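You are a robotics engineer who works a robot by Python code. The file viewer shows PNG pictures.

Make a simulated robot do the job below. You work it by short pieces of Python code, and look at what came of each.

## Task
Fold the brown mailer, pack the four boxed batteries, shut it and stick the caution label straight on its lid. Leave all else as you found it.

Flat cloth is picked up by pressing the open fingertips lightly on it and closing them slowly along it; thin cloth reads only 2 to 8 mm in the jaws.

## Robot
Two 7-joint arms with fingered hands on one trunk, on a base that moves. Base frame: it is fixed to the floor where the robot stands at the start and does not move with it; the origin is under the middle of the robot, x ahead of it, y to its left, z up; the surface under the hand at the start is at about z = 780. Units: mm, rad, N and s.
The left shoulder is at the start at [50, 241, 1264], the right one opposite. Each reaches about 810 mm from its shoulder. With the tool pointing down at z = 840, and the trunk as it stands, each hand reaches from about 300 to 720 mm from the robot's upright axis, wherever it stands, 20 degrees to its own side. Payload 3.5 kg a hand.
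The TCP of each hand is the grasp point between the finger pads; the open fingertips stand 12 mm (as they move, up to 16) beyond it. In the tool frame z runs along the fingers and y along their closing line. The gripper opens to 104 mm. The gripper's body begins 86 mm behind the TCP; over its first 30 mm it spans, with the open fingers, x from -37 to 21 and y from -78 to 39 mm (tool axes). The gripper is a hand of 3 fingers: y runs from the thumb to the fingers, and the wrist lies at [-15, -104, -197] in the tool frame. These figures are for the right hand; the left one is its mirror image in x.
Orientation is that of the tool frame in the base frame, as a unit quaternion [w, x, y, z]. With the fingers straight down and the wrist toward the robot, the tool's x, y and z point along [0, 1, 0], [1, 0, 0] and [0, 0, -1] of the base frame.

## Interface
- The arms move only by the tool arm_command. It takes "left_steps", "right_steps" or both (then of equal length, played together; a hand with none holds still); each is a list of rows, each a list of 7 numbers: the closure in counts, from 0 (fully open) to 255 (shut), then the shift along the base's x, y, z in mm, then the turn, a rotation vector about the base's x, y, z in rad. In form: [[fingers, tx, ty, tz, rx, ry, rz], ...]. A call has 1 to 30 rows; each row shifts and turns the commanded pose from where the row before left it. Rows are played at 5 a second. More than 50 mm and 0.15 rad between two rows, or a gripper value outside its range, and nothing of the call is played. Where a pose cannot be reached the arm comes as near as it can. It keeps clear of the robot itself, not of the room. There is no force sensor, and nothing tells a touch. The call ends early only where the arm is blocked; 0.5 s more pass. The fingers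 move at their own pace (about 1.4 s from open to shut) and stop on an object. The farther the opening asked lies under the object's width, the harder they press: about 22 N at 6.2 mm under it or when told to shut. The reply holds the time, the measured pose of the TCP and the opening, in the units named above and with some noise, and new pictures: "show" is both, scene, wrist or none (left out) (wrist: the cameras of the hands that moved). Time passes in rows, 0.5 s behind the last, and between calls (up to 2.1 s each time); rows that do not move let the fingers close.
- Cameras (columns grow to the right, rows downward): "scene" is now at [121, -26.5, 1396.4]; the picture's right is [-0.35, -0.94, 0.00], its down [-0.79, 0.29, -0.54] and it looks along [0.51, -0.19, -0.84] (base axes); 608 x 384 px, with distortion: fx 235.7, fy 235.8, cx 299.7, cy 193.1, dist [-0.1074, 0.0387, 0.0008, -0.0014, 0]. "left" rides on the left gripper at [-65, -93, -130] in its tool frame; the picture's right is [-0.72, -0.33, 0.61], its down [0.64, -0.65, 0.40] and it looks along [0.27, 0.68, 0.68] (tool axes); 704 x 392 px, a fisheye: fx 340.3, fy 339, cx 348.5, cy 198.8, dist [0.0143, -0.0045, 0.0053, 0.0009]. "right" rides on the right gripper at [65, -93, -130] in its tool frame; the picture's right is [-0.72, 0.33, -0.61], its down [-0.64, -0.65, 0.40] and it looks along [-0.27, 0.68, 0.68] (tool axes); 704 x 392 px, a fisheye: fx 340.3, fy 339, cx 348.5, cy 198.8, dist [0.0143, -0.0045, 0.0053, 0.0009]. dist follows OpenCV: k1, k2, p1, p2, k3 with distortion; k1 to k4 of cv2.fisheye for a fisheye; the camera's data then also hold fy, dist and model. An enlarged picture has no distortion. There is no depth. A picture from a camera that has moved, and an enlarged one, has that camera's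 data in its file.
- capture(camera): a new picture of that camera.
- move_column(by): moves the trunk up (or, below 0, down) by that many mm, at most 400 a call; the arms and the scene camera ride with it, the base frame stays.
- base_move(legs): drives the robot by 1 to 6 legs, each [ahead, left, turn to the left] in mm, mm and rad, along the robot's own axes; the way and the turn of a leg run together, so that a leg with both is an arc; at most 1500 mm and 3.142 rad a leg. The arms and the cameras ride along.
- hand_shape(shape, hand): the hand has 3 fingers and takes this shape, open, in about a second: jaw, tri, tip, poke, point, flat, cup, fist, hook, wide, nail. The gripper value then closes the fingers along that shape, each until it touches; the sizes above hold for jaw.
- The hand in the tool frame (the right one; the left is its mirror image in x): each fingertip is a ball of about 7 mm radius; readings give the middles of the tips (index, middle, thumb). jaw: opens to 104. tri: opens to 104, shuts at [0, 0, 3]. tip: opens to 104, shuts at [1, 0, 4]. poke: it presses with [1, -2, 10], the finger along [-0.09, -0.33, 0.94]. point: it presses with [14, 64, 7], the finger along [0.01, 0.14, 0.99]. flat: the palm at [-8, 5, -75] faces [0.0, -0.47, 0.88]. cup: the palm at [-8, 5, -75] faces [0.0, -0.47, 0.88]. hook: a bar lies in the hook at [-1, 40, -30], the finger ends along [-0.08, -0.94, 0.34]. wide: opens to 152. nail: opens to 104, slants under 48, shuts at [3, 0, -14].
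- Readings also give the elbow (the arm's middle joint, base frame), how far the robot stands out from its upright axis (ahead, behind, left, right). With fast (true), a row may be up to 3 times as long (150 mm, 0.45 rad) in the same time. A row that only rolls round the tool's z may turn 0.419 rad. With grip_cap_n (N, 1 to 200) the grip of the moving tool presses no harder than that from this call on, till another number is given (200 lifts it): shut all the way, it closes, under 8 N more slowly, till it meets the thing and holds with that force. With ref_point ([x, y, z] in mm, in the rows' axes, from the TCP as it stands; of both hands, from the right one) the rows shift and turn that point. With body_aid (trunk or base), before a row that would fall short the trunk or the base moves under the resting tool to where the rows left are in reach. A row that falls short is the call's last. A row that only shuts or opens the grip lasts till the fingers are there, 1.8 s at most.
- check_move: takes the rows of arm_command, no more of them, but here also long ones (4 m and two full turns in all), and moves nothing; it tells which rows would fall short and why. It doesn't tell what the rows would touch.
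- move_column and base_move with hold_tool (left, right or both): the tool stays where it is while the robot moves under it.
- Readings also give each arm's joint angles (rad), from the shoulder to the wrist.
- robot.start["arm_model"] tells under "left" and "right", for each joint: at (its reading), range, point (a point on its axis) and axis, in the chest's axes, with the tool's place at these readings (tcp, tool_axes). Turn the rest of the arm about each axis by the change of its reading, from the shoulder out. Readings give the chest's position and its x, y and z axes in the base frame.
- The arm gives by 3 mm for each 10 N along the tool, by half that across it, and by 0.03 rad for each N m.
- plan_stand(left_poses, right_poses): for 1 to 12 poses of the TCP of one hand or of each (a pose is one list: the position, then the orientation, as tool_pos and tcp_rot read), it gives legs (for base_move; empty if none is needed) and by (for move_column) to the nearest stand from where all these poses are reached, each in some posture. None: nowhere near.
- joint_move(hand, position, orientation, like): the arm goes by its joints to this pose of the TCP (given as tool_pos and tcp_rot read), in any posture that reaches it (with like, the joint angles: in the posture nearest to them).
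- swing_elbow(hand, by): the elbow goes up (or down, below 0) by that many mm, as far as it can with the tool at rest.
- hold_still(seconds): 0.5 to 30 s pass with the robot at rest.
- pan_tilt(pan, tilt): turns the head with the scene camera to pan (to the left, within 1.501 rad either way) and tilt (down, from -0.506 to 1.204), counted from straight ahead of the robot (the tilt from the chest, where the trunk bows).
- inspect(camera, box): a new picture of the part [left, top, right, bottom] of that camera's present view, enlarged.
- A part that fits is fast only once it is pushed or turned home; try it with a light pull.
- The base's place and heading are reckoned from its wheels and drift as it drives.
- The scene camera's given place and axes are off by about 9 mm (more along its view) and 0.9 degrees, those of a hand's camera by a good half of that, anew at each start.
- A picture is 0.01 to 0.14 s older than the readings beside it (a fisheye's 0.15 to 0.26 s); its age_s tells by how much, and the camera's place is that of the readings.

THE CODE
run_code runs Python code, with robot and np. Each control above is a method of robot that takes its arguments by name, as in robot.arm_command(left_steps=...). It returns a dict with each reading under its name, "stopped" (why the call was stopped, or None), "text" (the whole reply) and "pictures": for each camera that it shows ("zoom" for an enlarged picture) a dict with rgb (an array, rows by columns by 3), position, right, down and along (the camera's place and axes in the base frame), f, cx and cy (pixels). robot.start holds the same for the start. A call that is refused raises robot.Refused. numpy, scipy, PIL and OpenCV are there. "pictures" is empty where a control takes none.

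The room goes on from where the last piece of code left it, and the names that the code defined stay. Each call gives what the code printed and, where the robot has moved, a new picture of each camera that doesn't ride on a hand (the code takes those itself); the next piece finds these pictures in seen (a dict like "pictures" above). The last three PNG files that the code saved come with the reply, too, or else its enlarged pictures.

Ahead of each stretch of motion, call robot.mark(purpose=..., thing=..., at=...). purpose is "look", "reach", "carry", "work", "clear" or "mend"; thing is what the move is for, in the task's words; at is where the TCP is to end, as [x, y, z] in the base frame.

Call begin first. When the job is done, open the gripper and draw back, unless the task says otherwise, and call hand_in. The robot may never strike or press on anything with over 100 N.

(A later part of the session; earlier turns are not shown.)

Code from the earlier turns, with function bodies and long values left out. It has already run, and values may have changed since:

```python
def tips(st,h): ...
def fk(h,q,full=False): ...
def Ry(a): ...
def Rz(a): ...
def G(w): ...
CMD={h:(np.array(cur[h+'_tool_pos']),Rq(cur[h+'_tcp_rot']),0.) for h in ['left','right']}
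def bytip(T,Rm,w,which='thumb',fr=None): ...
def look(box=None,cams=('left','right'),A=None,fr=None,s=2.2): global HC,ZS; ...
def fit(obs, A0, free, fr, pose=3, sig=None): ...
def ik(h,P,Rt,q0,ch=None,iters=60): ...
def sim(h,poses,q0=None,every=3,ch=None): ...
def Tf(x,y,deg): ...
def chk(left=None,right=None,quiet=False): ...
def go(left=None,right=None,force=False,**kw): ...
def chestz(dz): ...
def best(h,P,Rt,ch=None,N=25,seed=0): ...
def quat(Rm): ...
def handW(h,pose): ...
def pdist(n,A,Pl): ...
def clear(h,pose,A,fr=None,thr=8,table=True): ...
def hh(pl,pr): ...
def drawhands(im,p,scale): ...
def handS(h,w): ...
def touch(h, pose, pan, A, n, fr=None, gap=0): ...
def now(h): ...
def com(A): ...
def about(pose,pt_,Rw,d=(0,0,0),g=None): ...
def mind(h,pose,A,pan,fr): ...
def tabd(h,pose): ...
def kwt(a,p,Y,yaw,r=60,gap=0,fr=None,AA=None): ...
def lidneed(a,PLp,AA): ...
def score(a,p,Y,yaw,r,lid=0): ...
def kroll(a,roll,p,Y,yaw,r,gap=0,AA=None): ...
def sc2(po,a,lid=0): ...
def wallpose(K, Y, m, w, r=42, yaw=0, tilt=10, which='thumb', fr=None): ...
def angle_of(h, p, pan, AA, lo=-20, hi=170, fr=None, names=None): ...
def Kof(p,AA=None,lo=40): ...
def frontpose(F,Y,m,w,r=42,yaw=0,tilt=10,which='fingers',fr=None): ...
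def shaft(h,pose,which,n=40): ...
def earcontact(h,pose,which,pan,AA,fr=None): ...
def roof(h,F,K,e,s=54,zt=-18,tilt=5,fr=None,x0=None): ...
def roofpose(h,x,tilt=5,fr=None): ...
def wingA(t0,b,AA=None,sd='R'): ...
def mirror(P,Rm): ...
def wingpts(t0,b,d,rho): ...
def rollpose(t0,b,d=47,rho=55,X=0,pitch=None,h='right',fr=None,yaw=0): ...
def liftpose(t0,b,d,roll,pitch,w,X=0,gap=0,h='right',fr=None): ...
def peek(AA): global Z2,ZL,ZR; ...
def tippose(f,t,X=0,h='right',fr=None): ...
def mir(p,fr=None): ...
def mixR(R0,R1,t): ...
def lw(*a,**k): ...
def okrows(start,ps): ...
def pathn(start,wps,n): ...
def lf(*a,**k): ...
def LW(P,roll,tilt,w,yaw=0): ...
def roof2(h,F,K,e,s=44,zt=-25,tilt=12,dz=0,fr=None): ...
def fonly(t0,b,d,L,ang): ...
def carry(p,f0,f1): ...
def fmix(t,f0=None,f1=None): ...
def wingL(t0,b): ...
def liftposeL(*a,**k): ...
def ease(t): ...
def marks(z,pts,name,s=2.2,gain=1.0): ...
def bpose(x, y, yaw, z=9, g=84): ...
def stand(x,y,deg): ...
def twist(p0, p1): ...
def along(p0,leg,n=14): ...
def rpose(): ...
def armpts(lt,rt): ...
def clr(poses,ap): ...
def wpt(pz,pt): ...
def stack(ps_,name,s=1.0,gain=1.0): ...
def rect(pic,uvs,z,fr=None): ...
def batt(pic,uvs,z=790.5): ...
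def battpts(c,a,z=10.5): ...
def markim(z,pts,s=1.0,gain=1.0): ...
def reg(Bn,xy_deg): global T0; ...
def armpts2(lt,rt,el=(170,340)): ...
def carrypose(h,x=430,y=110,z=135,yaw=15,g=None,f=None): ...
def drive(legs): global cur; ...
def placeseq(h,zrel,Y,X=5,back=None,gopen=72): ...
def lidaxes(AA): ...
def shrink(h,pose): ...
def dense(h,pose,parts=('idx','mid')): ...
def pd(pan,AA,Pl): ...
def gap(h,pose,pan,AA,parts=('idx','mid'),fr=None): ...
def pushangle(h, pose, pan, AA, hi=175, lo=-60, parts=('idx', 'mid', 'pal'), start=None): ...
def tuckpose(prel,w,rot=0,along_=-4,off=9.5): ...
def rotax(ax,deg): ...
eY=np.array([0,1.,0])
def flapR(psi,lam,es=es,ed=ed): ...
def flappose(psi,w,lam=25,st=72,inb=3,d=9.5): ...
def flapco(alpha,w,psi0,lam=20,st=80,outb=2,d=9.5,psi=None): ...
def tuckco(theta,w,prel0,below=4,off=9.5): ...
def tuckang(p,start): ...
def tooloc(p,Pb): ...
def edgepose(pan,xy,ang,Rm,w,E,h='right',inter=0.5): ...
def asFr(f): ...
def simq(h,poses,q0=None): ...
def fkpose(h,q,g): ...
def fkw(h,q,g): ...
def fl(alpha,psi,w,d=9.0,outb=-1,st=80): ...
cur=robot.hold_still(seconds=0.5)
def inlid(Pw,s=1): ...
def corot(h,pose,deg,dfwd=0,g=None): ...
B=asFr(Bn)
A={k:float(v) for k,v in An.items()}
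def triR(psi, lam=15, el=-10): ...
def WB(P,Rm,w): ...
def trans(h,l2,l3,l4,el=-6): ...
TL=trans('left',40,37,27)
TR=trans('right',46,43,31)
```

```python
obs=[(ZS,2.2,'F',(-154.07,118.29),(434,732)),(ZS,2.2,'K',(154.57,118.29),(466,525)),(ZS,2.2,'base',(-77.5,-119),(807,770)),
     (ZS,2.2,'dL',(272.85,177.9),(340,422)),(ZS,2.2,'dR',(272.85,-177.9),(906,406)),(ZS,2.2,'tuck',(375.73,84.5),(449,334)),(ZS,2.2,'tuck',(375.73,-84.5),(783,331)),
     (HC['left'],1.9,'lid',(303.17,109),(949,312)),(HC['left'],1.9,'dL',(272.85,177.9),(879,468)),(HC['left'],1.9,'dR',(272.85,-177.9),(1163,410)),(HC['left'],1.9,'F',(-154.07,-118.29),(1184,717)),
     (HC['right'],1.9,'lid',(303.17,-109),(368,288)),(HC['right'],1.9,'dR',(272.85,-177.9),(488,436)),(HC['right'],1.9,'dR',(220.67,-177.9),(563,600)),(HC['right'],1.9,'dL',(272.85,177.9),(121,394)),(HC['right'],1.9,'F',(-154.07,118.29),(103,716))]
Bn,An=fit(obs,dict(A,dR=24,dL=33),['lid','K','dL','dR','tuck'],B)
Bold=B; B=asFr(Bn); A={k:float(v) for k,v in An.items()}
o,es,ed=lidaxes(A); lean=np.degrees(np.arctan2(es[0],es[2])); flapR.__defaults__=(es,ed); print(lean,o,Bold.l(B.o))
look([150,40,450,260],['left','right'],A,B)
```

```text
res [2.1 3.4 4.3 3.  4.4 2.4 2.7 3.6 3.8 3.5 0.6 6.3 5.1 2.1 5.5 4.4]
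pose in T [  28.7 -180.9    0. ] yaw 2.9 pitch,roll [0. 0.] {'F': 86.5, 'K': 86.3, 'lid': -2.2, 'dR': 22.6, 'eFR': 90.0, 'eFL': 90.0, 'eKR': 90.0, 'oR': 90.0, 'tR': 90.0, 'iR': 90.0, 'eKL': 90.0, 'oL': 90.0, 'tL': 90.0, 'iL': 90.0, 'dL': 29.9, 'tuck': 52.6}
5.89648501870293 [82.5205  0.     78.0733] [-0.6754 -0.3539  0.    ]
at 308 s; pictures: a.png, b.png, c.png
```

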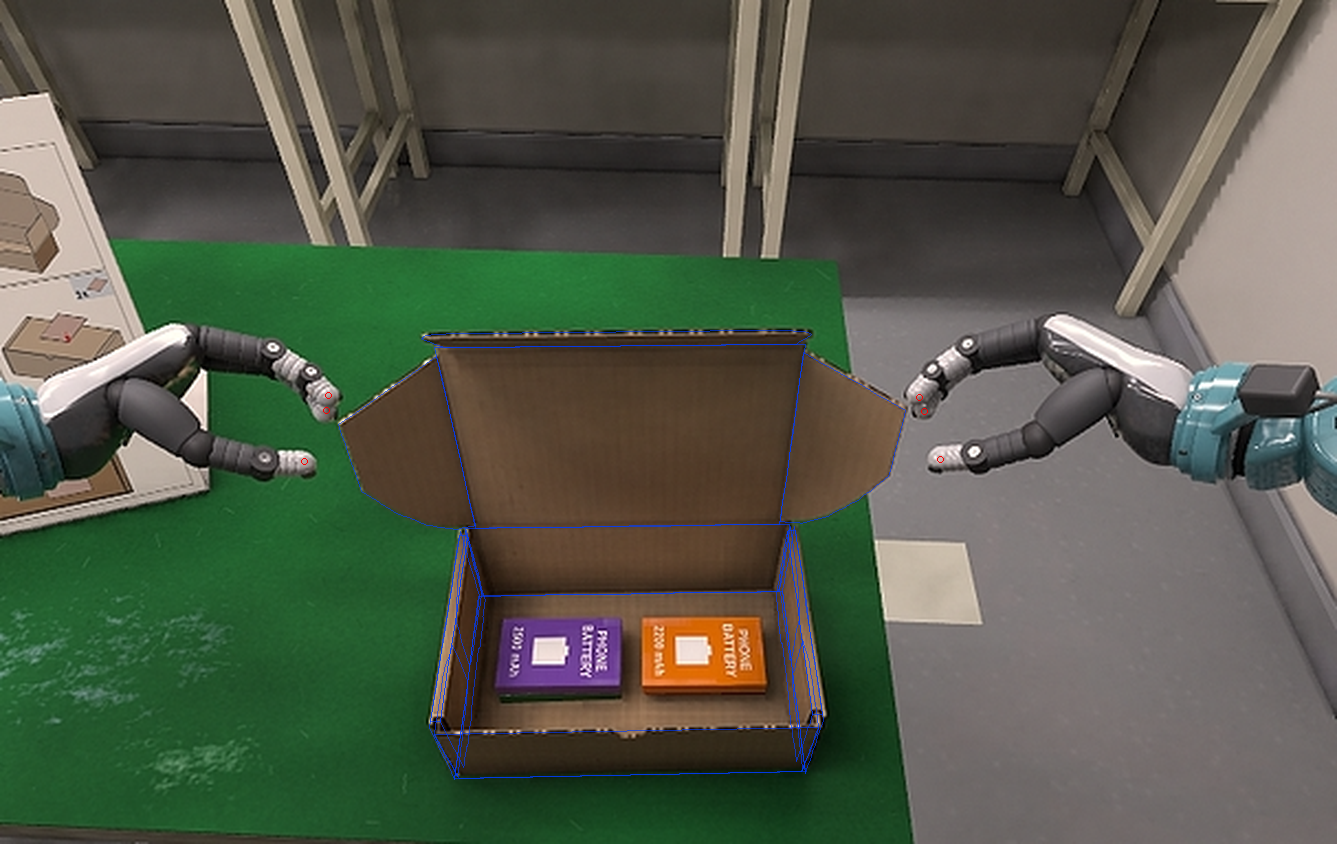

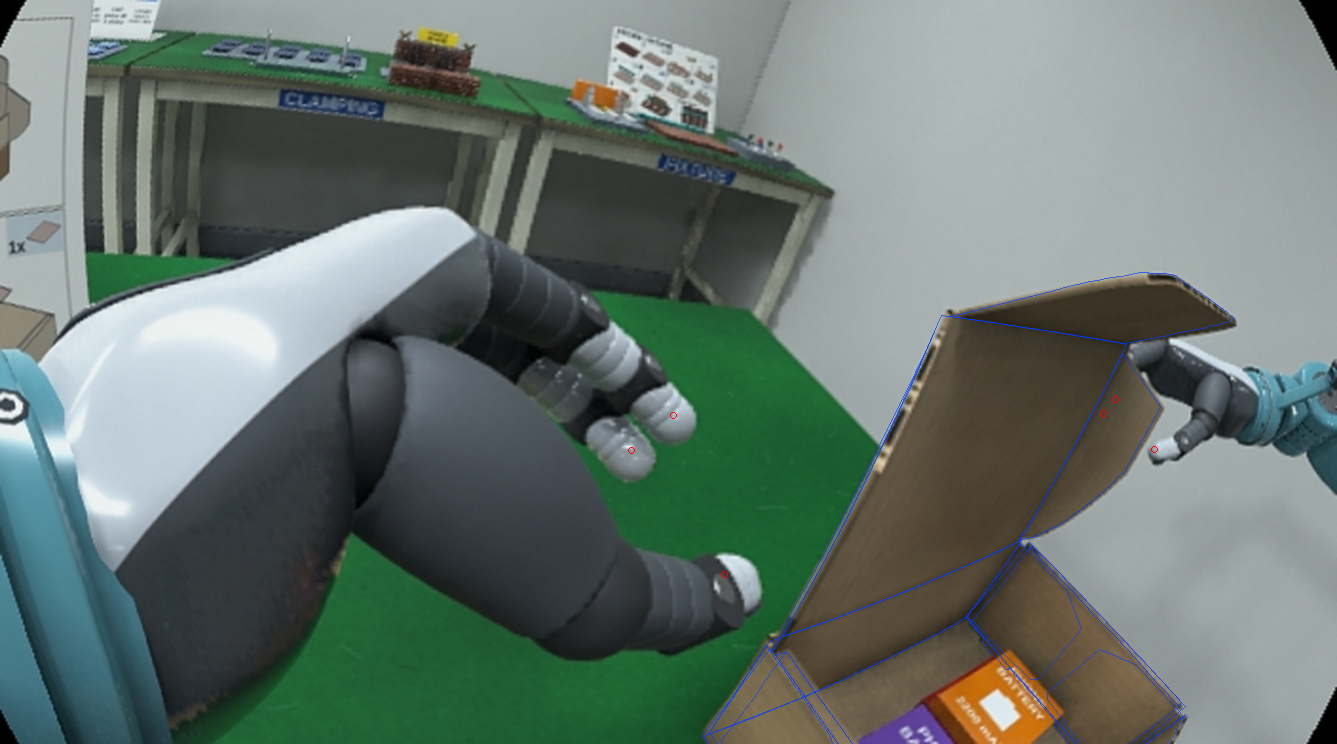

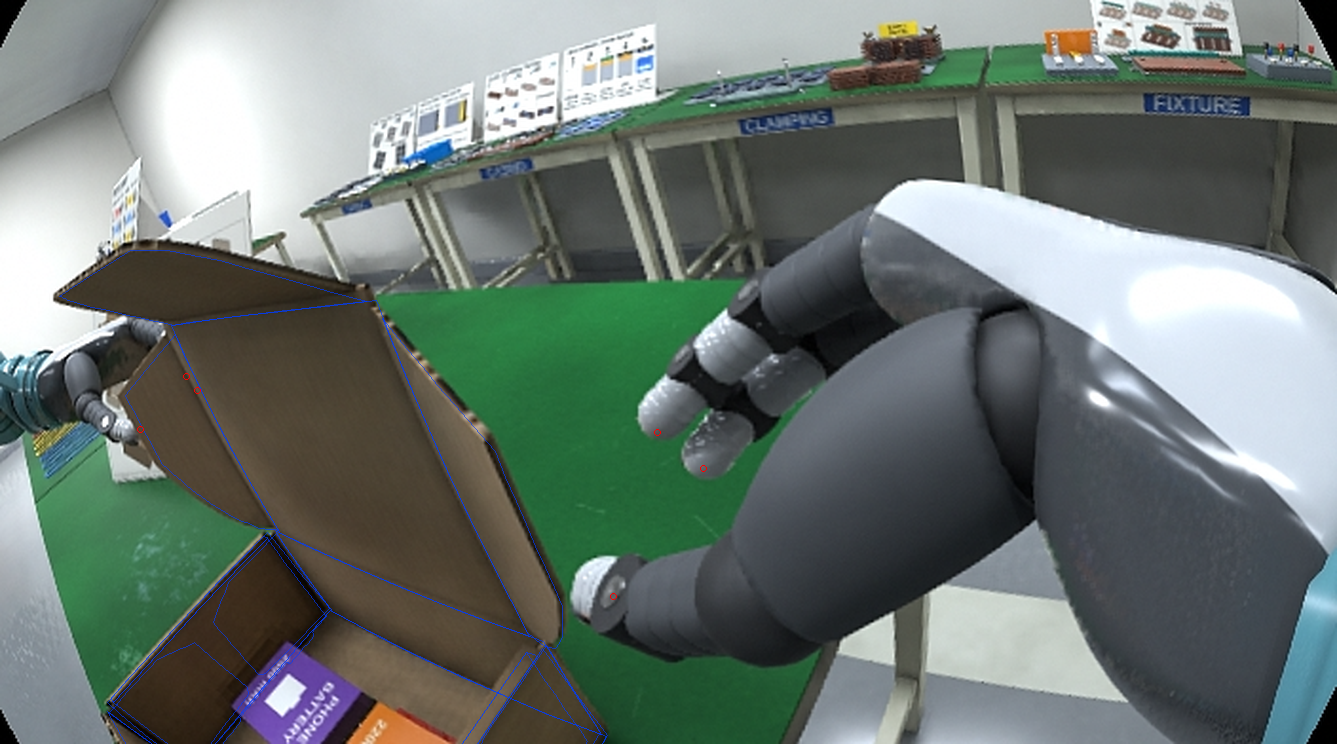

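```python
WT=32
def lidf(phi,K=None):
    AA=dict(A); 
    if K is not None: AA['K']=K
    AA['lid']=180-phi-AA['K']
    return AA,lidaxes(AA)
def tripose(h,d,out,psi,lam,el,s=86,ax=None,w=WT):
    o_,es_,ed_=ax or (o,es,ed)
    T=o_+es_*s+ed_*d+eY*(-(110.83+out))
    p=bytip(T,triR(psi,lam,el),w,fr=B)
    return p if h=='right' else mir(p)
def tipsin(h,p,ax=None):
    o_,es_,ed_=ax or (o,es,ed); C,_,N=handW(h,p); s=1 if h=='left' else -1
    return [np.round([(B.l(C[i])-o_)@es_,(B.l(C[i])-o_)@ed_,s*B.l(C[i])[1]-110.83],1).tolist() for i in (0,10,20)]
def edgeball(al):
    a=np.radians(al)
    if al<=48: return 67.1*np.sin(a)-1.5,67.1*np.cos(a)+7.8
    r=np.interp(al,[50,55,65,75,85,95],[65,63,60,58,57,56.5])
    return r*np.sin(a)-8.5*np.cos(a), r*np.cos(a)+8.5*np.sin(a)
alR=[22.6,32,42,52,62,72,82,90,95]; alL=[30,38,46,55,63,72,82,90,95]
psis=[-4,-4,-3,-1,2,5,7,8,8]; lams=[28,27,26,25,24,23,22,22,22]; inter=[0,0,0.3,0.6,1,1,1.2,2.2,3.6]
RA=[tripose('right',edgeball(22.6)[0],edgeball(22.6)[1]+9,-4,29,-6)]; LA=[tripose('left',edgeball(30)[0],edgeball(30)[1]+9,-4,27,-6)]
for aR,aL,ps_,lm,it in zip(alR,alL,psis,lams,inter):
    d_,o_=edgeball(aR); RA.append(tripose('right',d_,o_-it,ps_,lm,-8))
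    d_,o_=edgeball(aL); LA.append(tripose('left',d_,o_-it,ps_,lm,-8))
for p in RA: print(tipsin('right',p))
# lowering: same orientation, fingertip follows an arc about the hinge
def lower(h,p0,phi,shr,Kd):
    s=1 if h=='left' else -1
    t0=tipsin(h,p0)[0]
    AA,(o_,es_,ed_)=lidf(phi,A['K']+Kd)
    tgt=o_+es_*(t0[0]-shr)+ed_*t0[1]; src=o+es*t0[0]+ed*t0[1]
    return (p0[0]+B.R@(tgt-src),p0[1],p0[2]),AA,(o_,es_,ed_)
phi0=90+lean
PH=[(90,1.5,0.5),(84,2.5,1),(77,3,1.5),(70,3,2),(62,3,2),(54,3,2),(46,3,2),(38,3,2),(31,3,2)]
RB=[];LB=[]
for ph,shr,Kd in PH:
    p,AA,ax=lower('right',RA[-1],ph,shr,Kd); RB.append(p); LB.append(lower('left',LA[-1],ph,shr,Kd)[0])
    print(ph,tipsin('right',p,ax),np.round(B.l(p[0])),[c for c in clear('right',p,dict(AA,dR=93,dL=93),B,thr=12) if not c.startswith('dR')])
for h,T_ in (('left',LA+LB),('right',RA+RB)):
    qs=simq(h,T_); print(h,'max j6',round(max(q[0][5] for q in qs),2),np.round(qs[len(LA)-1][0],2),np.round(qs[-1][0],2))
chk(LA+LB,RA+RB)
```

```text
[[100.4, -20.2, 72.0], [85.8, -23.9, 79.9], [86.2, 24.2, 79.0]]
[[102.1, -19.7, 63.1], [87.4, -23.9, 70.7], [86.2, 24.2, 70.0]]
[[102.1, -9.9, 58.2], [87.3, -14.1, 65.5], [86.2, 34.0, 65.0]]
[[102.2, -0.7, 51.7], [87.3, -4.8, 58.8], [86.2, 43.3, 57.6]]
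[[102.3, 1.1, 41.7], [87.2, -2.7, 48.5], [86.1, 45.3, 45.9]]
[[102.3, 5.4, 33.6], [87.1, 1.9, 40.3], [86.1, 49.7, 35.4]]
[[102.4, 8.7, 26.2], [87.0, 5.5, 32.7], [86.1, 53.1, 25.5]]
[[102.4, 11.3, 17.9], [86.9, 8.2, 24.2], [86.1, 55.5, 15.5]]
[[102.4, 12.5, 9.8], [86.9, 9.6, 16.1], [86.1, 56.7, 6.6]]
[[102.4, 12.8, 3.4], [86.9, 9.9, 9.8], [86.1, 57.0, 0.2]]
90 [[100.9, 12.8, 3.4], [85.2, 11.5, 9.8], [89.3, 58.4, 0.2]] [  46. -117.  172.] ['lid+:idx0 5']
84 [[99.9, 12.8, 3.4], [84.1, 13.1, 9.8], [93.1, 59.4, 0.2]] [  35. -117.  169.] ['lid+:idx0 5']
77 [[99.4, 12.8, 3.4], [83.8, 15.0, 9.8], [98.3, 59.9, 0.2]] [  23. -117.  165.] ['lid+:idx0 5']
70 [[99.4, 12.8, 3.4], [84.2, 16.9, 9.8], [104.1, 59.7, 0.2]] [  11. -117.  160.] ['lid+:idx0 5']
62 [[99.4, 12.8, 3.4], [84.9, 19.0, 9.8], [110.5, 58.6, 0.2]] [  -1. -117.  153.] ['lid+:idx0 5']
54 [[99.4, 12.8, 3.4], [85.9, 21.0, 9.8], [116.8, 56.6, 0.2]] [ -12. -117.  144.] ['lid+:idx0 5']
46 [[99.4, 12.8, 3.4], [87.2, 22.8, 9.8], [122.7, 53.7, 0.2]] [ -21. -117.  133.] ['lid+:idx0 5']
38 [[99.4, 12.8, 3.4], [88.7, 24.4, 9.8], [128.2, 50.1, 0.2]] [ -29. -117.  122.] ['lid+:idx0 4']
31 [[99.4, 12.8, 3.4], [90.2, 25.6, 9.8], [132.5, 46.3, 0.2]] [ -35. -117.  111.] ['lid+:idx0 4']
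left max j6 -0.17 [ 0.4   0.73 -0.46  1.86  1.17 -0.41  0.82] [ 0.06  0.81 -0.45  2.01  1.08 -0.17  0.8 ]
right max j6 -0.18 [ 0.57  0.73 -0.68  1.82  1.04 -0.34  1.01] [ 0.19  0.78 -0.6   1.99  0.84 -0.18  1.04]
19 rows: ['every row is in reach']
at 308 s; pictures: scene
```

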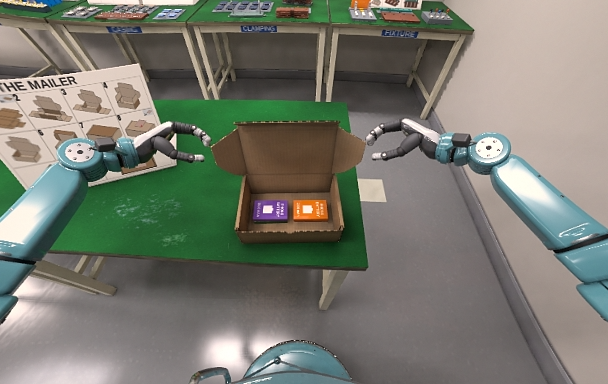

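```python
WT=27
tripose.__defaults__=(86,None,WT)
def edgeball(al):
    a=np.radians(al)
    if al<=48: return 67.1*np.sin(a)-1.5,67.1*np.cos(a)+7.8
    r=np.interp(al,[50,55,65,75,85,95],[65,62.5,57,54,52.5,52])
    return r*np.sin(a)-8.5*np.cos(a), r*np.cos(a)+8.5*np.sin(a)
psis=[-4,-4,-3,-1,2,5,8,9.5,9.5]; lams=[29]*9
RA=[tripose('right',edgeball(22.6)[0],edgeball(22.6)[1]+9,-4,30,-6)]; LA=[tripose('left',edgeball(30)[0],edgeball(30)[1]+9,-4,28,-6)]
for aR,aL,ps_,lm,it in zip(alR,alL,psis,lams,inter):
    d_,o_=edgeball(aR); RA.append(tripose('right',d_,o_-it,ps_,lm,-7))
    d_,o_=edgeball(aL); LA.append(tripose('left',d_,o_-it,ps_,lm,-7))
print(tipsin('right',RA[-1]))
RB=[lower('right',RA[-1],*t)[0] for t in PH]; LB=[lower('left',LA[-1],*t)[0] for t in PH]
for h,T_ in (('left',LA+LB),('right',RA+RB)):
    qs=simq(h,T_); print(h,'max j6',round(max(q[0][5] for q in qs),2),np.round(qs[len(LA)-1][0],2),np.round(qs[-1][0],2))
robot.mark(purpose='work',thing='dust flaps and lid of the mailer',at=[float(v) for v in RB[-1][0]])
r=go([LA[0]]+LA[:7],[RA[0]]+RA[:7])
look([150,40,450,260],['left','right'],dict(A,dR=72,dL=72),B)
for h,s in (('left',1),('right',-1)): print(h,'tips (s,d,out)',[inlid(t,s).tolist() for t in tips(cur,h)],cur[h+'_fingertips'])
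```

```text
[[100.1, 12.7, 3.6], [85.4, 10.7, 11.8], [86.1, 52.6, 0.6]]
left max j6 -0.39 [ 0.43  0.72 -0.45  1.93  0.88 -0.56  1.07] [ 0.04  0.75 -0.37  2.1   0.7  -0.39  1.09]
right max j6 -0.39 [ 0.59  0.71 -0.66  1.89  0.77 -0.51  1.23] [ 0.19  0.75 -0.57  2.07  0.53 -0.39  1.29]
left B [ 62.3 140.7 172.6] err [-0.6  1.4 -0.2] rot [-0.2  0.1 -0.1] open 27.7 q [ 0.51  0.83 -0.53  1.83  1.25 -0.47  0.79]
   tips [[83.1, 135.9, 178.6], [82.9, 144.1, 163.9], [41.0, 135.4, 169.3]]
right B [  62.9 -139.8  173.1] err [ 0.1 -0.4  0.3] rot [ 0.2  0.1 -0.4] open 26.4 q [ 0.69  0.82 -0.77  1.81  1.14 -0.4   0.96]
   tips [[83.9, -135.4, 178.8], [83.6, -143.4, 163.4], [41.3, -135.8, 168.4]]
left tips (s,d,out) [[100.0, 9.7, 25.1], [85.4, 8.5, 33.3], [86.5, 50.7, 24.6]] [[-6.2, 20.9, 4.1], [10.6, 19.6, 3.9], [-1.1, -21.9, 3.3]]
right tips (s,d,out) [[100.3, 9.0, 24.6], [85.0, 7.7, 32.6], [85.6, 50.3, 25.0]] [[5.8, 21.0, 4.0], [-11.4, 19.6, 4.4], [-0.9, -22.3, 2.6]]
at 310 s; pictures: scene, a.png, b.png, c.png
```

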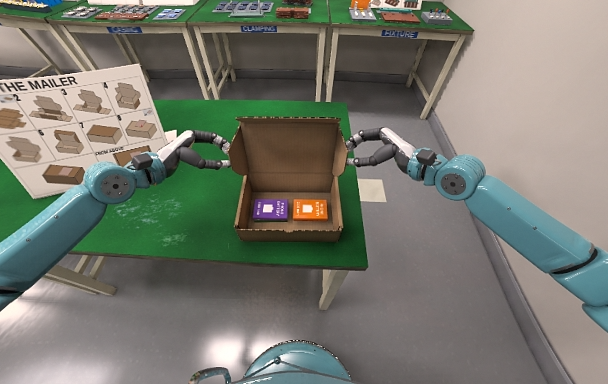

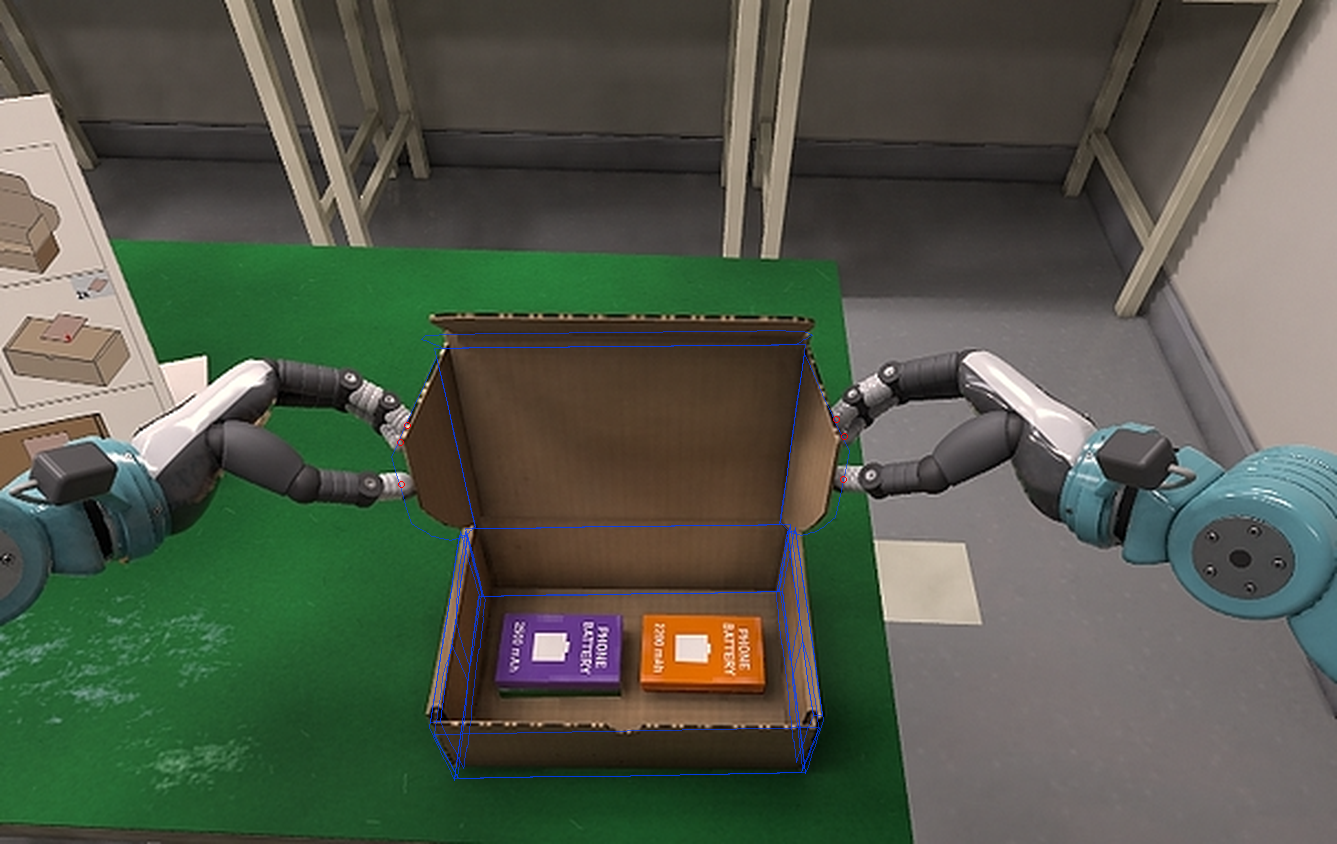

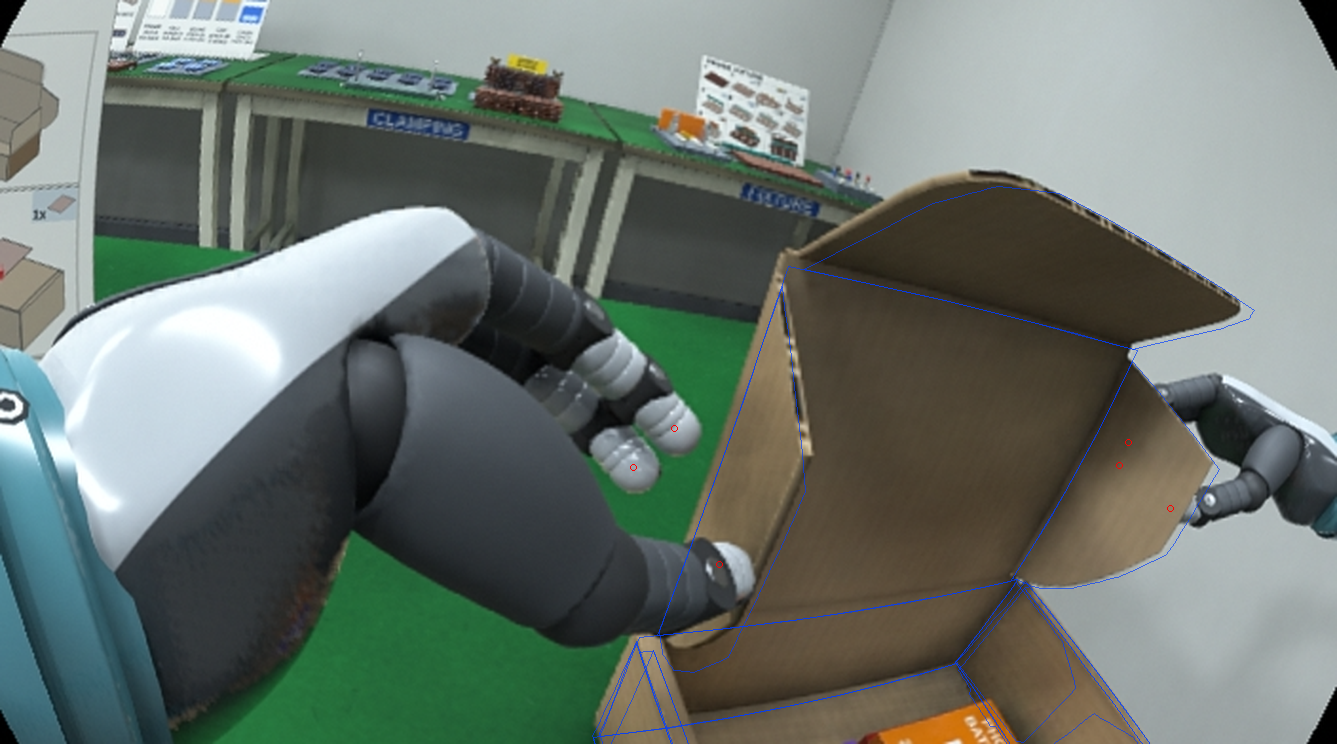

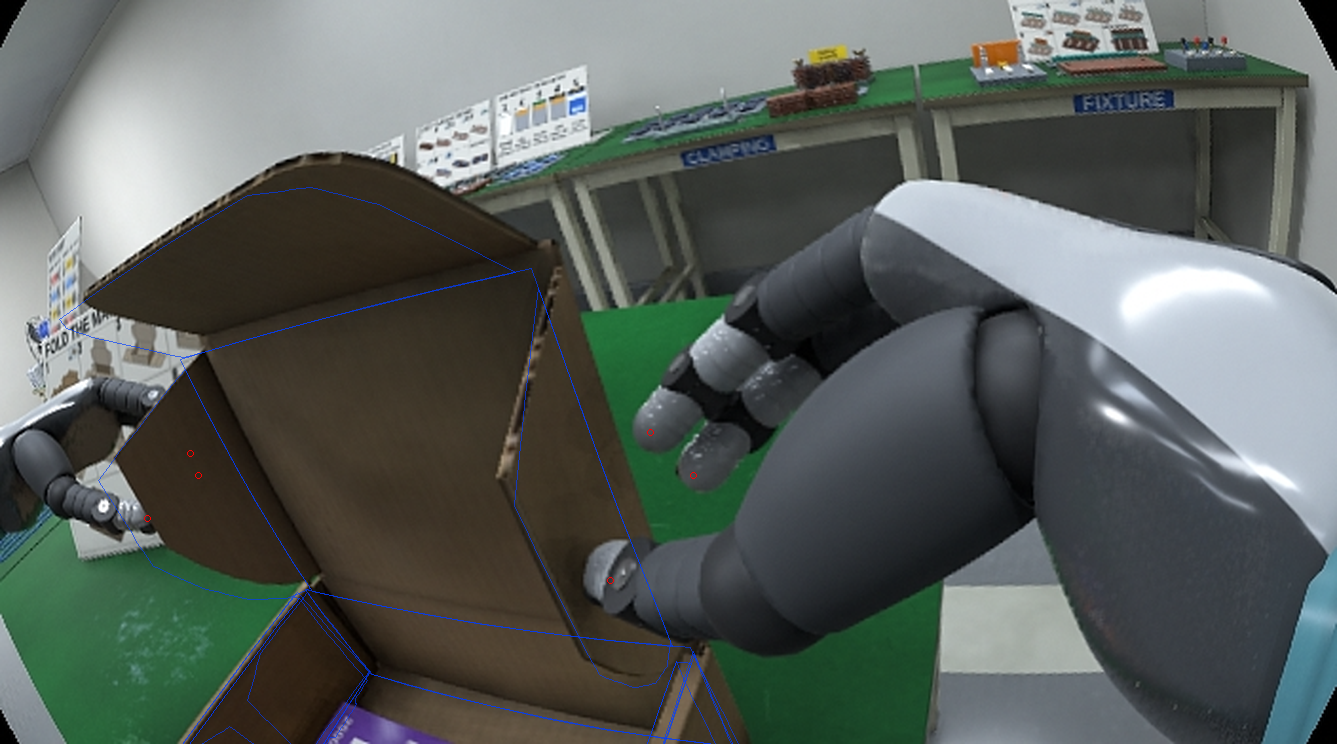

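```python
obs=[(ZS,2.2,'F',(-154.07,118.29),(430,724)),(ZS,2.2,'F',(-154.07,-118.29),(817,724)),(ZS,2.2,'K',(154.57,118.29),(467,521)),(ZS,2.2,'base',(-77.5,-119),(803,768)),(ZS,2.2,'base',(-77.5,119),(452,768)),
     (ZS,2.2,'dL',(272.85,177.9),(405,437)),(ZS,2.2,'dR',(272.85,-177.9),(838,436)),(ZS,2.2,'tuck',(375.73,84.5),(456,315)),(ZS,2.2,'tuck',(375.73,-84.5),(786,318)),
     (HC['left'],1.9,'lid',(303.17,109.5),(786,251)),(HC['left'],1.9,'dL',(272.85,177.9),(809,455)),(HC['left'],1.9,'dR',(272.85,-177.9),(1211,456)),
     (HC['right'],1.9,'lid',(303.17,-109.5),(551,241)),(HC['right'],1.9,'dR',(272.85,-177.9),(501,477)),(HC['right'],1.9,'dR',(220.67,-177.9),(583,655)),(HC['right'],1.9,'dL',(272.85,177.9),(114,458))]
Bn,An=fit(obs,dict(A,dR=75,dL=75),['lid','K','dL','dR'],B)
Bold=B; B=asFr(Bn); A={k:float(v) for k,v in An.items()}
o,es,ed=lidaxes(A); lean=np.degrees(np.arctan2(es[0],es[2])); flapR.__defaults__=(es,ed); print(lean,o,Bold.l(B.o))
for h,s in (('left',1),('right',-1)): print(h,'tips (s,d,out)',[inlid(t,s).tolist() for t in tips(cur,h)],tipsin(h,CMD[h]))
look([150,40,450,260],['left','right'],A,B)
```

```text
res [3.3 1.6 2.9 3.  4.8 2.4 3.4 1.7 4.7 3.6 0.9 2.5 6.5 0.9 0.3 3.7]
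pose in T [  33.9 -180.7    0. ] yaw 1.8 pitch,roll [0. 0.] {'F': 86.5, 'K': 87.4, 'lid': -6.3, 'dR': 77.5, 'eFR': 90.0, 'eFL': 90.0, 'eKR': 90.0, 'oR': 90.0, 'tR': 90.0, 'iR': 90.0, 'eKL': 90.0, 'oL': 90.0, 'tL': 90.0, 'iL': 90.0, 'dL': 76.7, 'tuck': 52.6}
8.848422531418755 [80.9792  0.     78.1578] [ 5.2375 -0.1349  0.    ]
left tips (s,d,out) [[98.3, 21.2, 26.7], [83.7, 19.3, 34.9], [82.7, 61.3, 25.4]] [[98.5, 21.0, 25.7], [83.9, 17.8, 33.9], [82.4, 60.2, 25.1]]
right tips (s,d,out) [[99.5, 15.1, 22.9], [84.3, 12.9, 30.9], [82.7, 55.6, 24.1]] [[99.3, 15.8, 22.4], [84.8, 12.3, 30.5], [83.2, 55.0, 23.4]]
at 310 s; pictures: a.png, b.png, c.png
```

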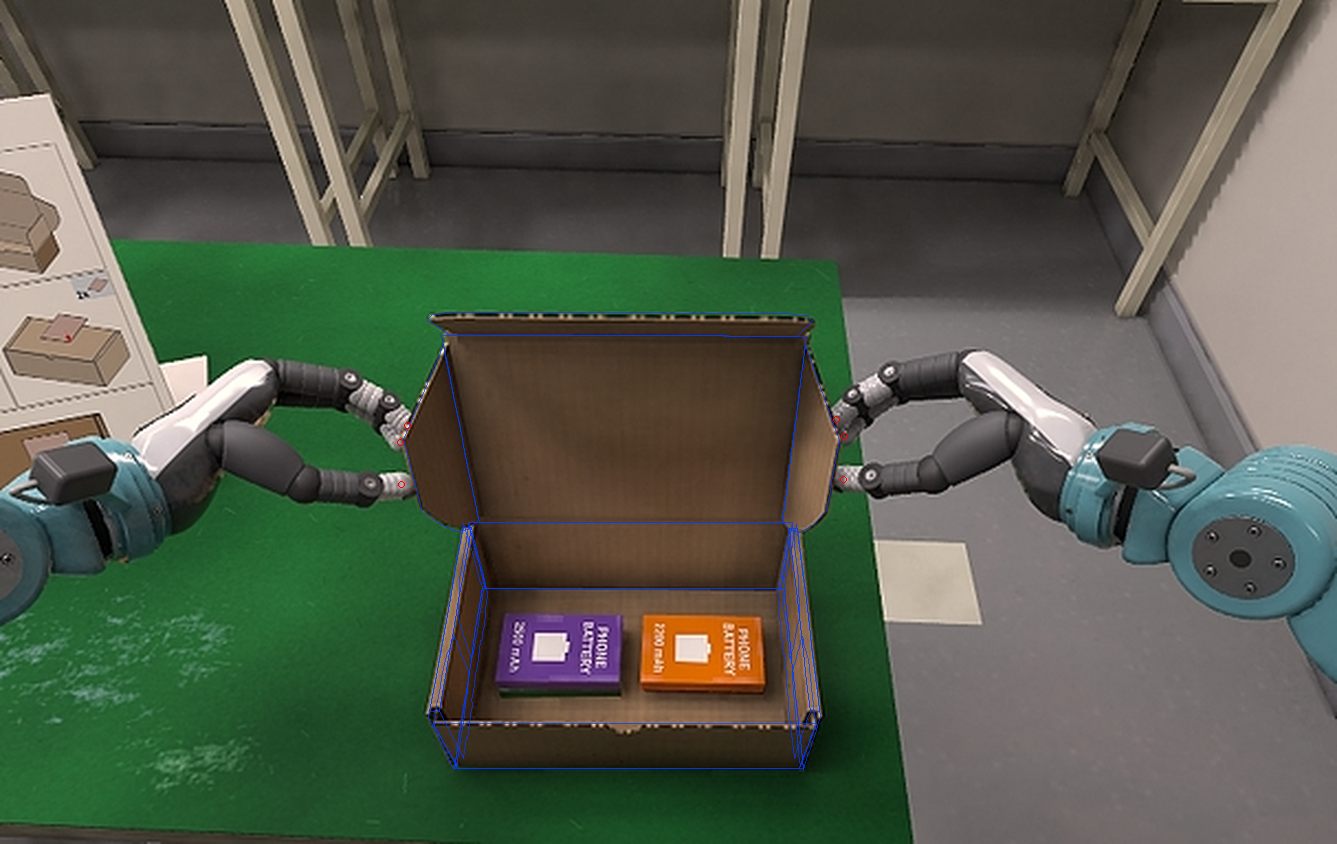

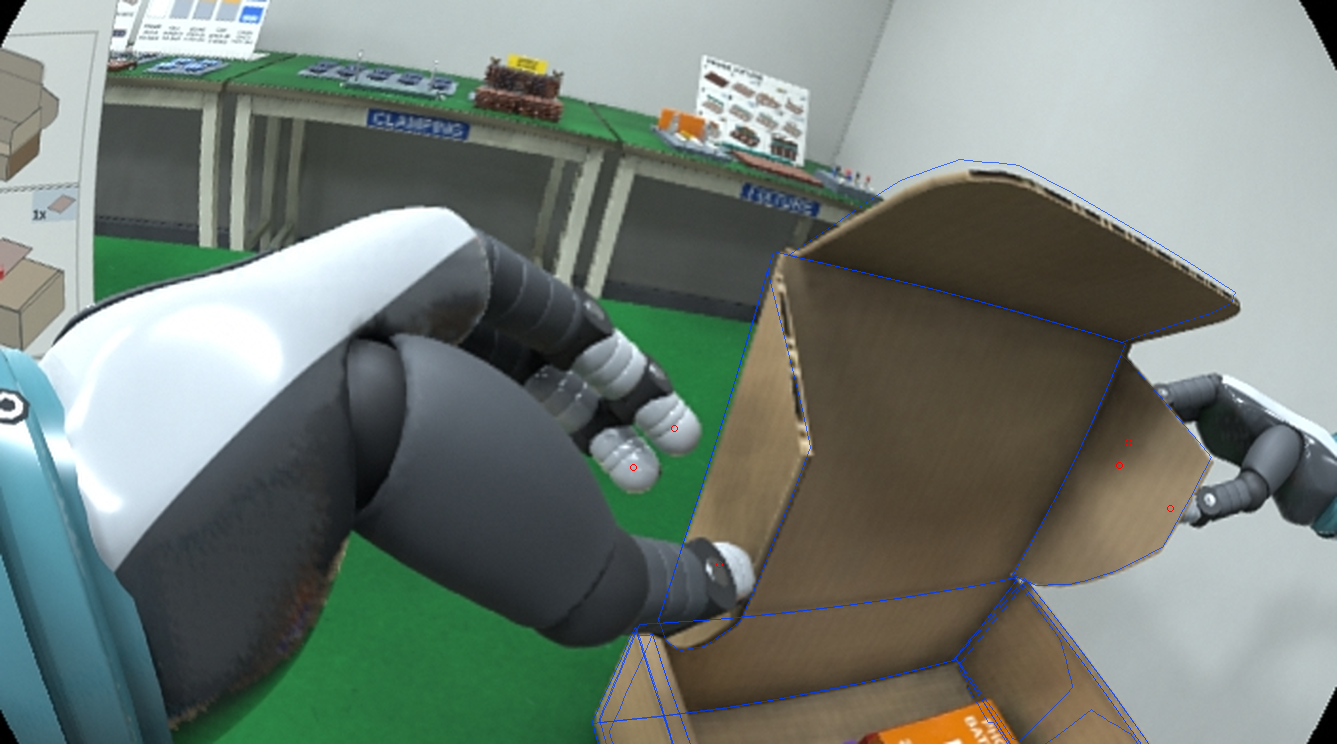

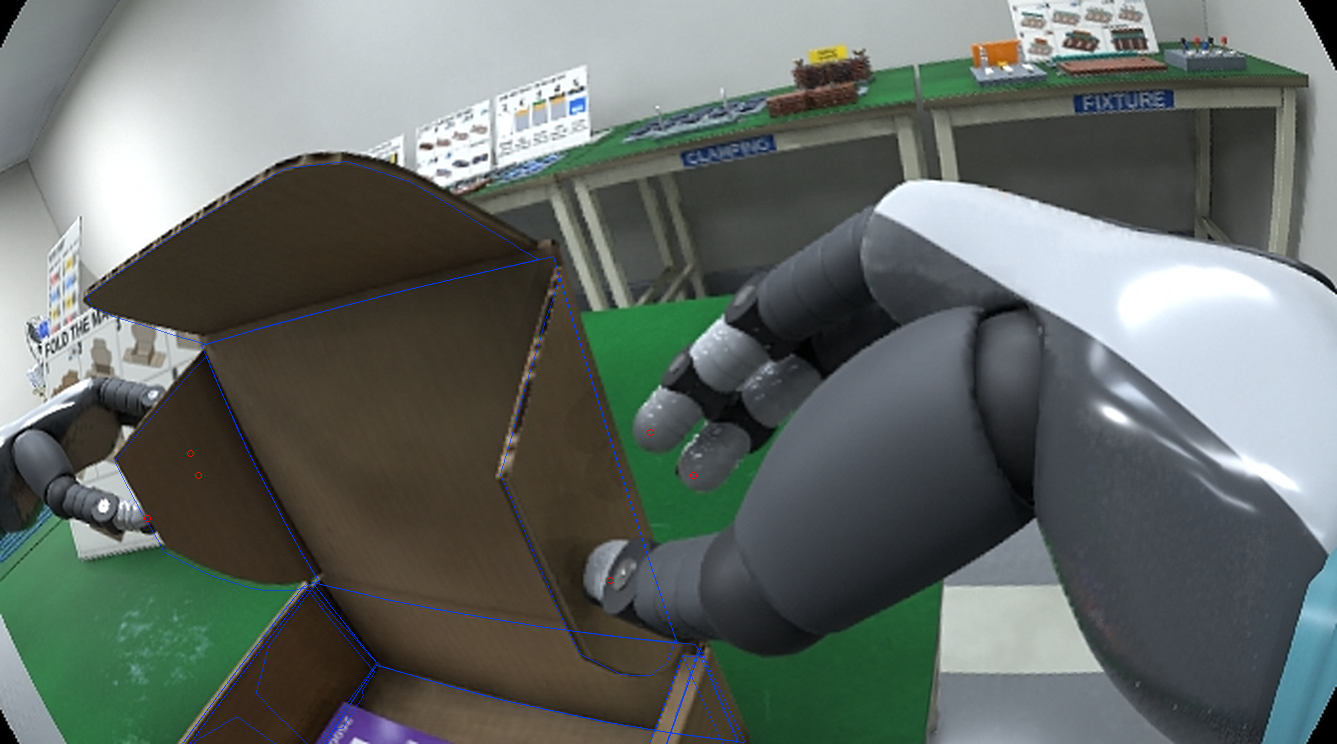

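```python
def tpose(h,al,r,it,psi,s=83,lam=29,el=-7):
    a=np.radians(al); d=r*np.sin(a)-10*np.cos(a); out=r*np.cos(a)+10*np.sin(a)-it
    return tripose(h,d,out,psi,lam,el,s=s)
LA=[tpose('left',84,63,0.8,7.5),tpose('left',91,61.5,1.6,8.5),tpose('left',96,60,2.4,8.5)]
RA=[tpose('right',84,58.5,0.8,7.5),tpose('right',91,57.3,1.6,8.5),tpose('right',96,56.5,2.4,8.5)]
print(tipsin('left',LA[-1]),tipsin('right',RA[-1]))
phi0=90+lean
def lower2(h,p0,phi,shr,Kd,rot):
    t0=tipsin(h,p0)[0]; s=1 if h=='left' else -1
    AA,(o_,es_,ed_)=lidf(phi,A['K']+Kd)
    yy=eY*s*(110.83+t0[2])
    tgt=B.w(o_+es_*(t0[0]-shr)+ed_*t0[1]+yy); src=B.w(o+es*t0[0]+ed*t0[1]+yy)
    Rw=B.R@Ry(-rot)@B.R.T
    return (tgt+Rw@(p0[0]-src),Rw@p0[1],p0[2]),AA,(o_,es_,ed_)
PH=[(94,1,0,4),(88,2,0.3,9),(81,2.5,0.6,15),(74,2.5,1,20),(67,2.5,1,24),(60,2.5,1,26),(52,2.5,1,26),(44,2.5,1,25),(37,2.5,1,23),(31,2.5,1,21)]
LB=[];RB=[]
for t in PH:
    p,AA,ax=lower2('left',LA[-1],*t); LB.append(p); RB.append(lower2('right',RA[-1],*t)[0])
    print(t[0],tipsin('left',p,ax),np.round(B.l(p[0]+p[1]@np.array([15,-104,-197]))),[c for c in clear('left',p,dict(AA,dR=93,dL=93),B,thr=12) if not c.startswith('dL')])
def elbow(h,q):
    t=fk(h,np.array(q),True); return t
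def swung(h,dz):
    q=np.array(cur[h+'_joint angles']); P,Rm,_=now(h); 
    for k in range(dz): q=ik(h,P,Rm,q+np.array([-0.02,-0.05,0.07,0,0,0,0]))[0]
    return q
for k in (0,4,8,12):
    for h,T_ in (('left',LA+LB),('right',RA+RB)):
        q0=swung(h,k); qs=simq(h,T_,q0); print(k,h,np.round(q0,2),'max j6',round(max(q[0][5] for q in qs),2),np.round(qs[-1][0],2))
print(cur['left_elbow'],cur['right_elbow'])
```

```text
[[99.2, 21.6, 3.8], [84.6, 18.7, 12.0], [83.1, 60.7, 1.5]] [[99.2, 18.1, 4.2], [84.6, 15.2, 12.4], [83.1, 57.3, 1.9]]
94 [[98.2, 21.6, 3.8], [83.5, 18.9, 12.0], [82.7, 61.0, 1.5]] [-97. 279. 230.] []
88 [[97.2, 21.6, 3.8], [82.5, 19.2, 12.0], [82.4, 61.2, 1.5]] [-111.  279.  212.] []
81 [[96.7, 21.6, 3.8], [81.9, 19.4, 12.0], [82.6, 61.5, 1.5]] [-126.  279.  190.] []
74 [[96.7, 21.6, 3.8], [81.9, 20.0, 12.0], [84.0, 62.0, 1.5]] [-139.  279.  170.] []
67 [[96.7, 21.6, 3.8], [81.8, 20.7, 12.0], [86.1, 62.6, 1.5]] [-149.  279.  152.] []
60 [[96.7, 21.6, 3.8], [81.8, 22.0, 12.0], [89.7, 63.3, 1.5]] [-158.  279.  138.] []
52 [[96.7, 21.6, 3.8], [82.0, 24.1, 12.0], [95.6, 63.9, 1.5]] [-168.  279.  128.] []
44 [[96.7, 21.6, 3.8], [82.6, 26.4, 12.0], [102.2, 63.6, 1.5]] [-176.  279.  120.] []
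37 [[96.7, 21.6, 3.8], [83.5, 28.5, 12.0], [108.7, 62.2, 1.5]] [-182.  279.  115.] ['lid+:idx0 12', 'eFL+:thb0 10', 'oL-:thb0 6', 'tL-:thb0 6', 'iL-:thb0 6']
31 [[96.7, 21.6, 3.8], [84.6, 30.3, 12.0], [114.3, 60.1, 1.5]] [-186.  279.  111.] ['lid+:idx0 11', 'eFL+:thb0 2', 'oL-:thb0 -2', 'tL-:thb0 -3', 'iL-:thb0 -2']
0 left [ 0.51  0.83 -0.53  1.83  1.25 -0.47  0.79] max j6 0.22 [ 0.12  0.82 -0.63  1.88  0.82  0.19  0.74]
0 right [ 0.69  0.82 -0.77  1.81  1.14 -0.4   0.96] max j6 0.09 [ 0.1   0.66 -0.56  1.89  0.43  0.07  1.02]
4 left [ 0.42  0.72 -0.36  1.84  1.23 -0.61  0.7 ] max j6 0.3 [ 0.21  0.88 -0.76  1.88  1.11  0.27  0.51]
4 right [ 0.59  0.74 -0.6   1.81  1.15 -0.51  0.85] max j6 0.1 [ 0.11  0.67 -0.58  1.89  0.62  0.07  0.84]
8 left [ 0.38  0.58 -0.21  1.84  1.19 -0.75  0.62] max j6 -0.18 [-0.08  0.4  -0.14  1.88  1.82 -0.39 -0.54]
8 right [ 0.5   0.62 -0.43  1.81  1.14 -0.64  0.75] max j6 0.13 [ 0.13  0.69 -0.61  1.89  0.86  0.09  0.62]
12 left [ 0.35  0.44 -0.08  1.84  1.14 -0.89  0.54] max j6 -0.38 [-0.09  0.36 -0.11  1.88  1.77 -0.43 -0.52]
12 right [ 0.45  0.49 -0.28  1.81  1.11 -0.77  0.65] max j6 0.2 [ 0.18  0.74 -0.69  1.89  1.2   0.15  0.31]
[78.1, -144.8, 1003.2] [-46.2, -1037.2, 1017.0]
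at 310 s; pictures: none, as the robot has not moved
```

```python
def lower3(h,p0,phi,shr,Kd,rot,dl):
    p,AA,ax=lower2(h,p0,phi,shr,Kd,rot)
    C,_,N=handW(h,p); a=C[0]; b=C[20]
    best_=None
    for sg in (1,-1):
        Rw=rotax(b-a,sg*dl); q=(a+Rw@(p[0]-a),Rw@p[1],p[2])
        if best_ is None or q[1][2,2]<best_[1][2,2]: best_=q
    return best_,AA,ax
PH=[(94,1,0,3,0),(88,2,0.3,6,1),(81,2.5,0.6,9,2),(74,2.5,1,11,3),(67,2.5,1,12,4),(60,2.5,1,12,5),(52,2.5,1,10,5),(44,2.5,1,7,5),(37,2.5,1,4,5),(32,2.5,1,2,5)]
LB=[];RB=[]
for t in PH:
    p,AA,ax=lower3('left',LA[-1],*t); LB.append(p); RB.append(lower3('right',RA[-1],*t)[0])
    print(t[0],tipsin('left',p,ax),np.round(B.l(p[0]+p[1]@np.array([15,-104,-197]))),[c for c in clear('left',p,dict(AA,dR=93,dL=93),B,thr=12) if not c.startswith('dL')])
for h,T_ in (('left',LA+LB),('right',RA+RB)):
    qs=simq(h,T_); print(h,[round(float(q[0][5]),2) for q in qs],np.round(qs[-1][0],2))
chk(LA+LB,RA+RB)
```

```text
94 [[98.2, 21.6, 3.8], [83.5, 19.2, 12.0], [83.4, 61.2, 1.5]] [-96. 279. 232.] []
88 [[97.2, 21.6, 3.8], [82.5, 20.0, 12.3], [84.5, 62.0, 1.5]] [-110.  277.  224.] []
81 [[96.7, 21.6, 3.8], [82.1, 21.1, 12.5], [86.8, 62.8, 1.5]] [-125.  275.  213.] []
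74 [[96.7, 21.6, 3.8], [82.2, 22.4, 12.8], [90.5, 63.5, 1.5]] [-139.  273.  205.] []
67 [[96.7, 21.6, 3.8], [82.6, 23.9, 13.0], [94.9, 63.9, 1.5]] [-152.  271.  198.] []
60 [[96.7, 21.6, 3.8], [83.1, 25.6, 13.3], [100.0, 63.8, 1.5]] [-162.  269.  193.] []
52 [[96.7, 21.6, 3.8], [84.0, 27.9, 13.3], [107.3, 62.6, 1.5]] [-170.  269.  189.] ['lid+:idx0 11']
44 [[96.7, 21.6, 3.8], [85.5, 30.2, 13.3], [114.9, 59.8, 1.5]] [-175.  269.  187.] ['lid+:idx1 11']
37 [[96.7, 21.6, 3.8], [87.1, 32.1, 13.3], [121.3, 56.0, 1.5]] [-178.  269.  185.] ['lid+:idx1 10']
32 [[96.7, 21.6, 3.8], [88.5, 33.1, 13.3], [125.3, 52.8, 1.5]] [-178.  269.  183.] ['lid+:idx1 10', 'oL-:mid0 9', 'tL-:mid0 9', 'iL-:thb0 11']
left [-0.49, -0.52, -0.53, -0.47, -0.42, -0.38, -0.35, -0.34, -0.34, -0.36, -0.4, -0.43, -0.45] [ 0.05  0.72 -0.36  2.09  0.68 -0.45  1.01]
right [-0.46, -0.5, -0.51, -0.46, -0.43, -0.4, -0.38, -0.37, -0.38, -0.4, -0.44, -0.47, -0.49] [ 0.16  0.69 -0.51  2.1   0.44 -0.49  1.23]
13 rows: ['every row is in reach']
at 310 s; pictures: scene
```

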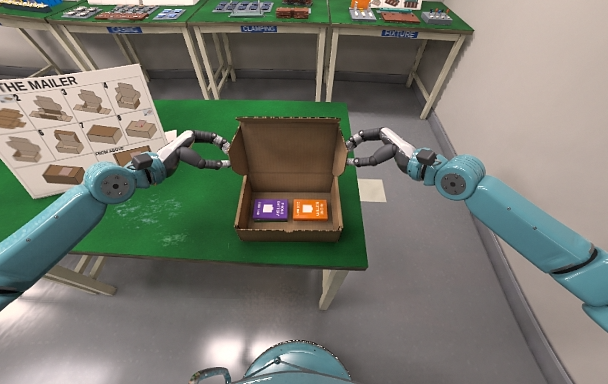

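```python
r=go(LA+LB[:3],RA+RB[:3])
AA,ax=lidf(81,A['K']+0.6); AA.update(dL=96,dR=96)
look([150,60,450,280],['left','right'],AA,B)
for h in ('left','right'): print(cur[h+'_fingertips'])
```

```text
left B [ 25.1 119.5 160.2] err [ 0.9  1.6 -1.2] rot [0.1 0.1 0.1] open 26.5 q [ 0.28  0.74 -0.43  1.99  0.81 -0.38  0.95]
   tips [[45.1, 115.9, 169.2], [46.5, 124.7, 154.9], [5.6, 114.0, 152.7]]
right B [  28.7 -120.8  163.3] err [ 1.1 -2.6  1.4] rot [ 0.1  0.  -0.6] open 25.9 q [ 0.38  0.7  -0.56  1.99  0.55 -0.41  1.21]
   tips [[49.1, -116.6, 172.6], [50.3, -126.3, 157.1], [10.2, -114.6, 156.0]]
[[-6.2, 20.9, 4.1], [10.6, 19.6, 3.9], [0.3, -21.4, 2.8]]
[[6.8, 21.2, 4.8], [-11.4, 19.6, 4.4], [0.0, -20.6, 3.4]]
at 311 s; pictures: scene, a.png, b.png, c.png
```

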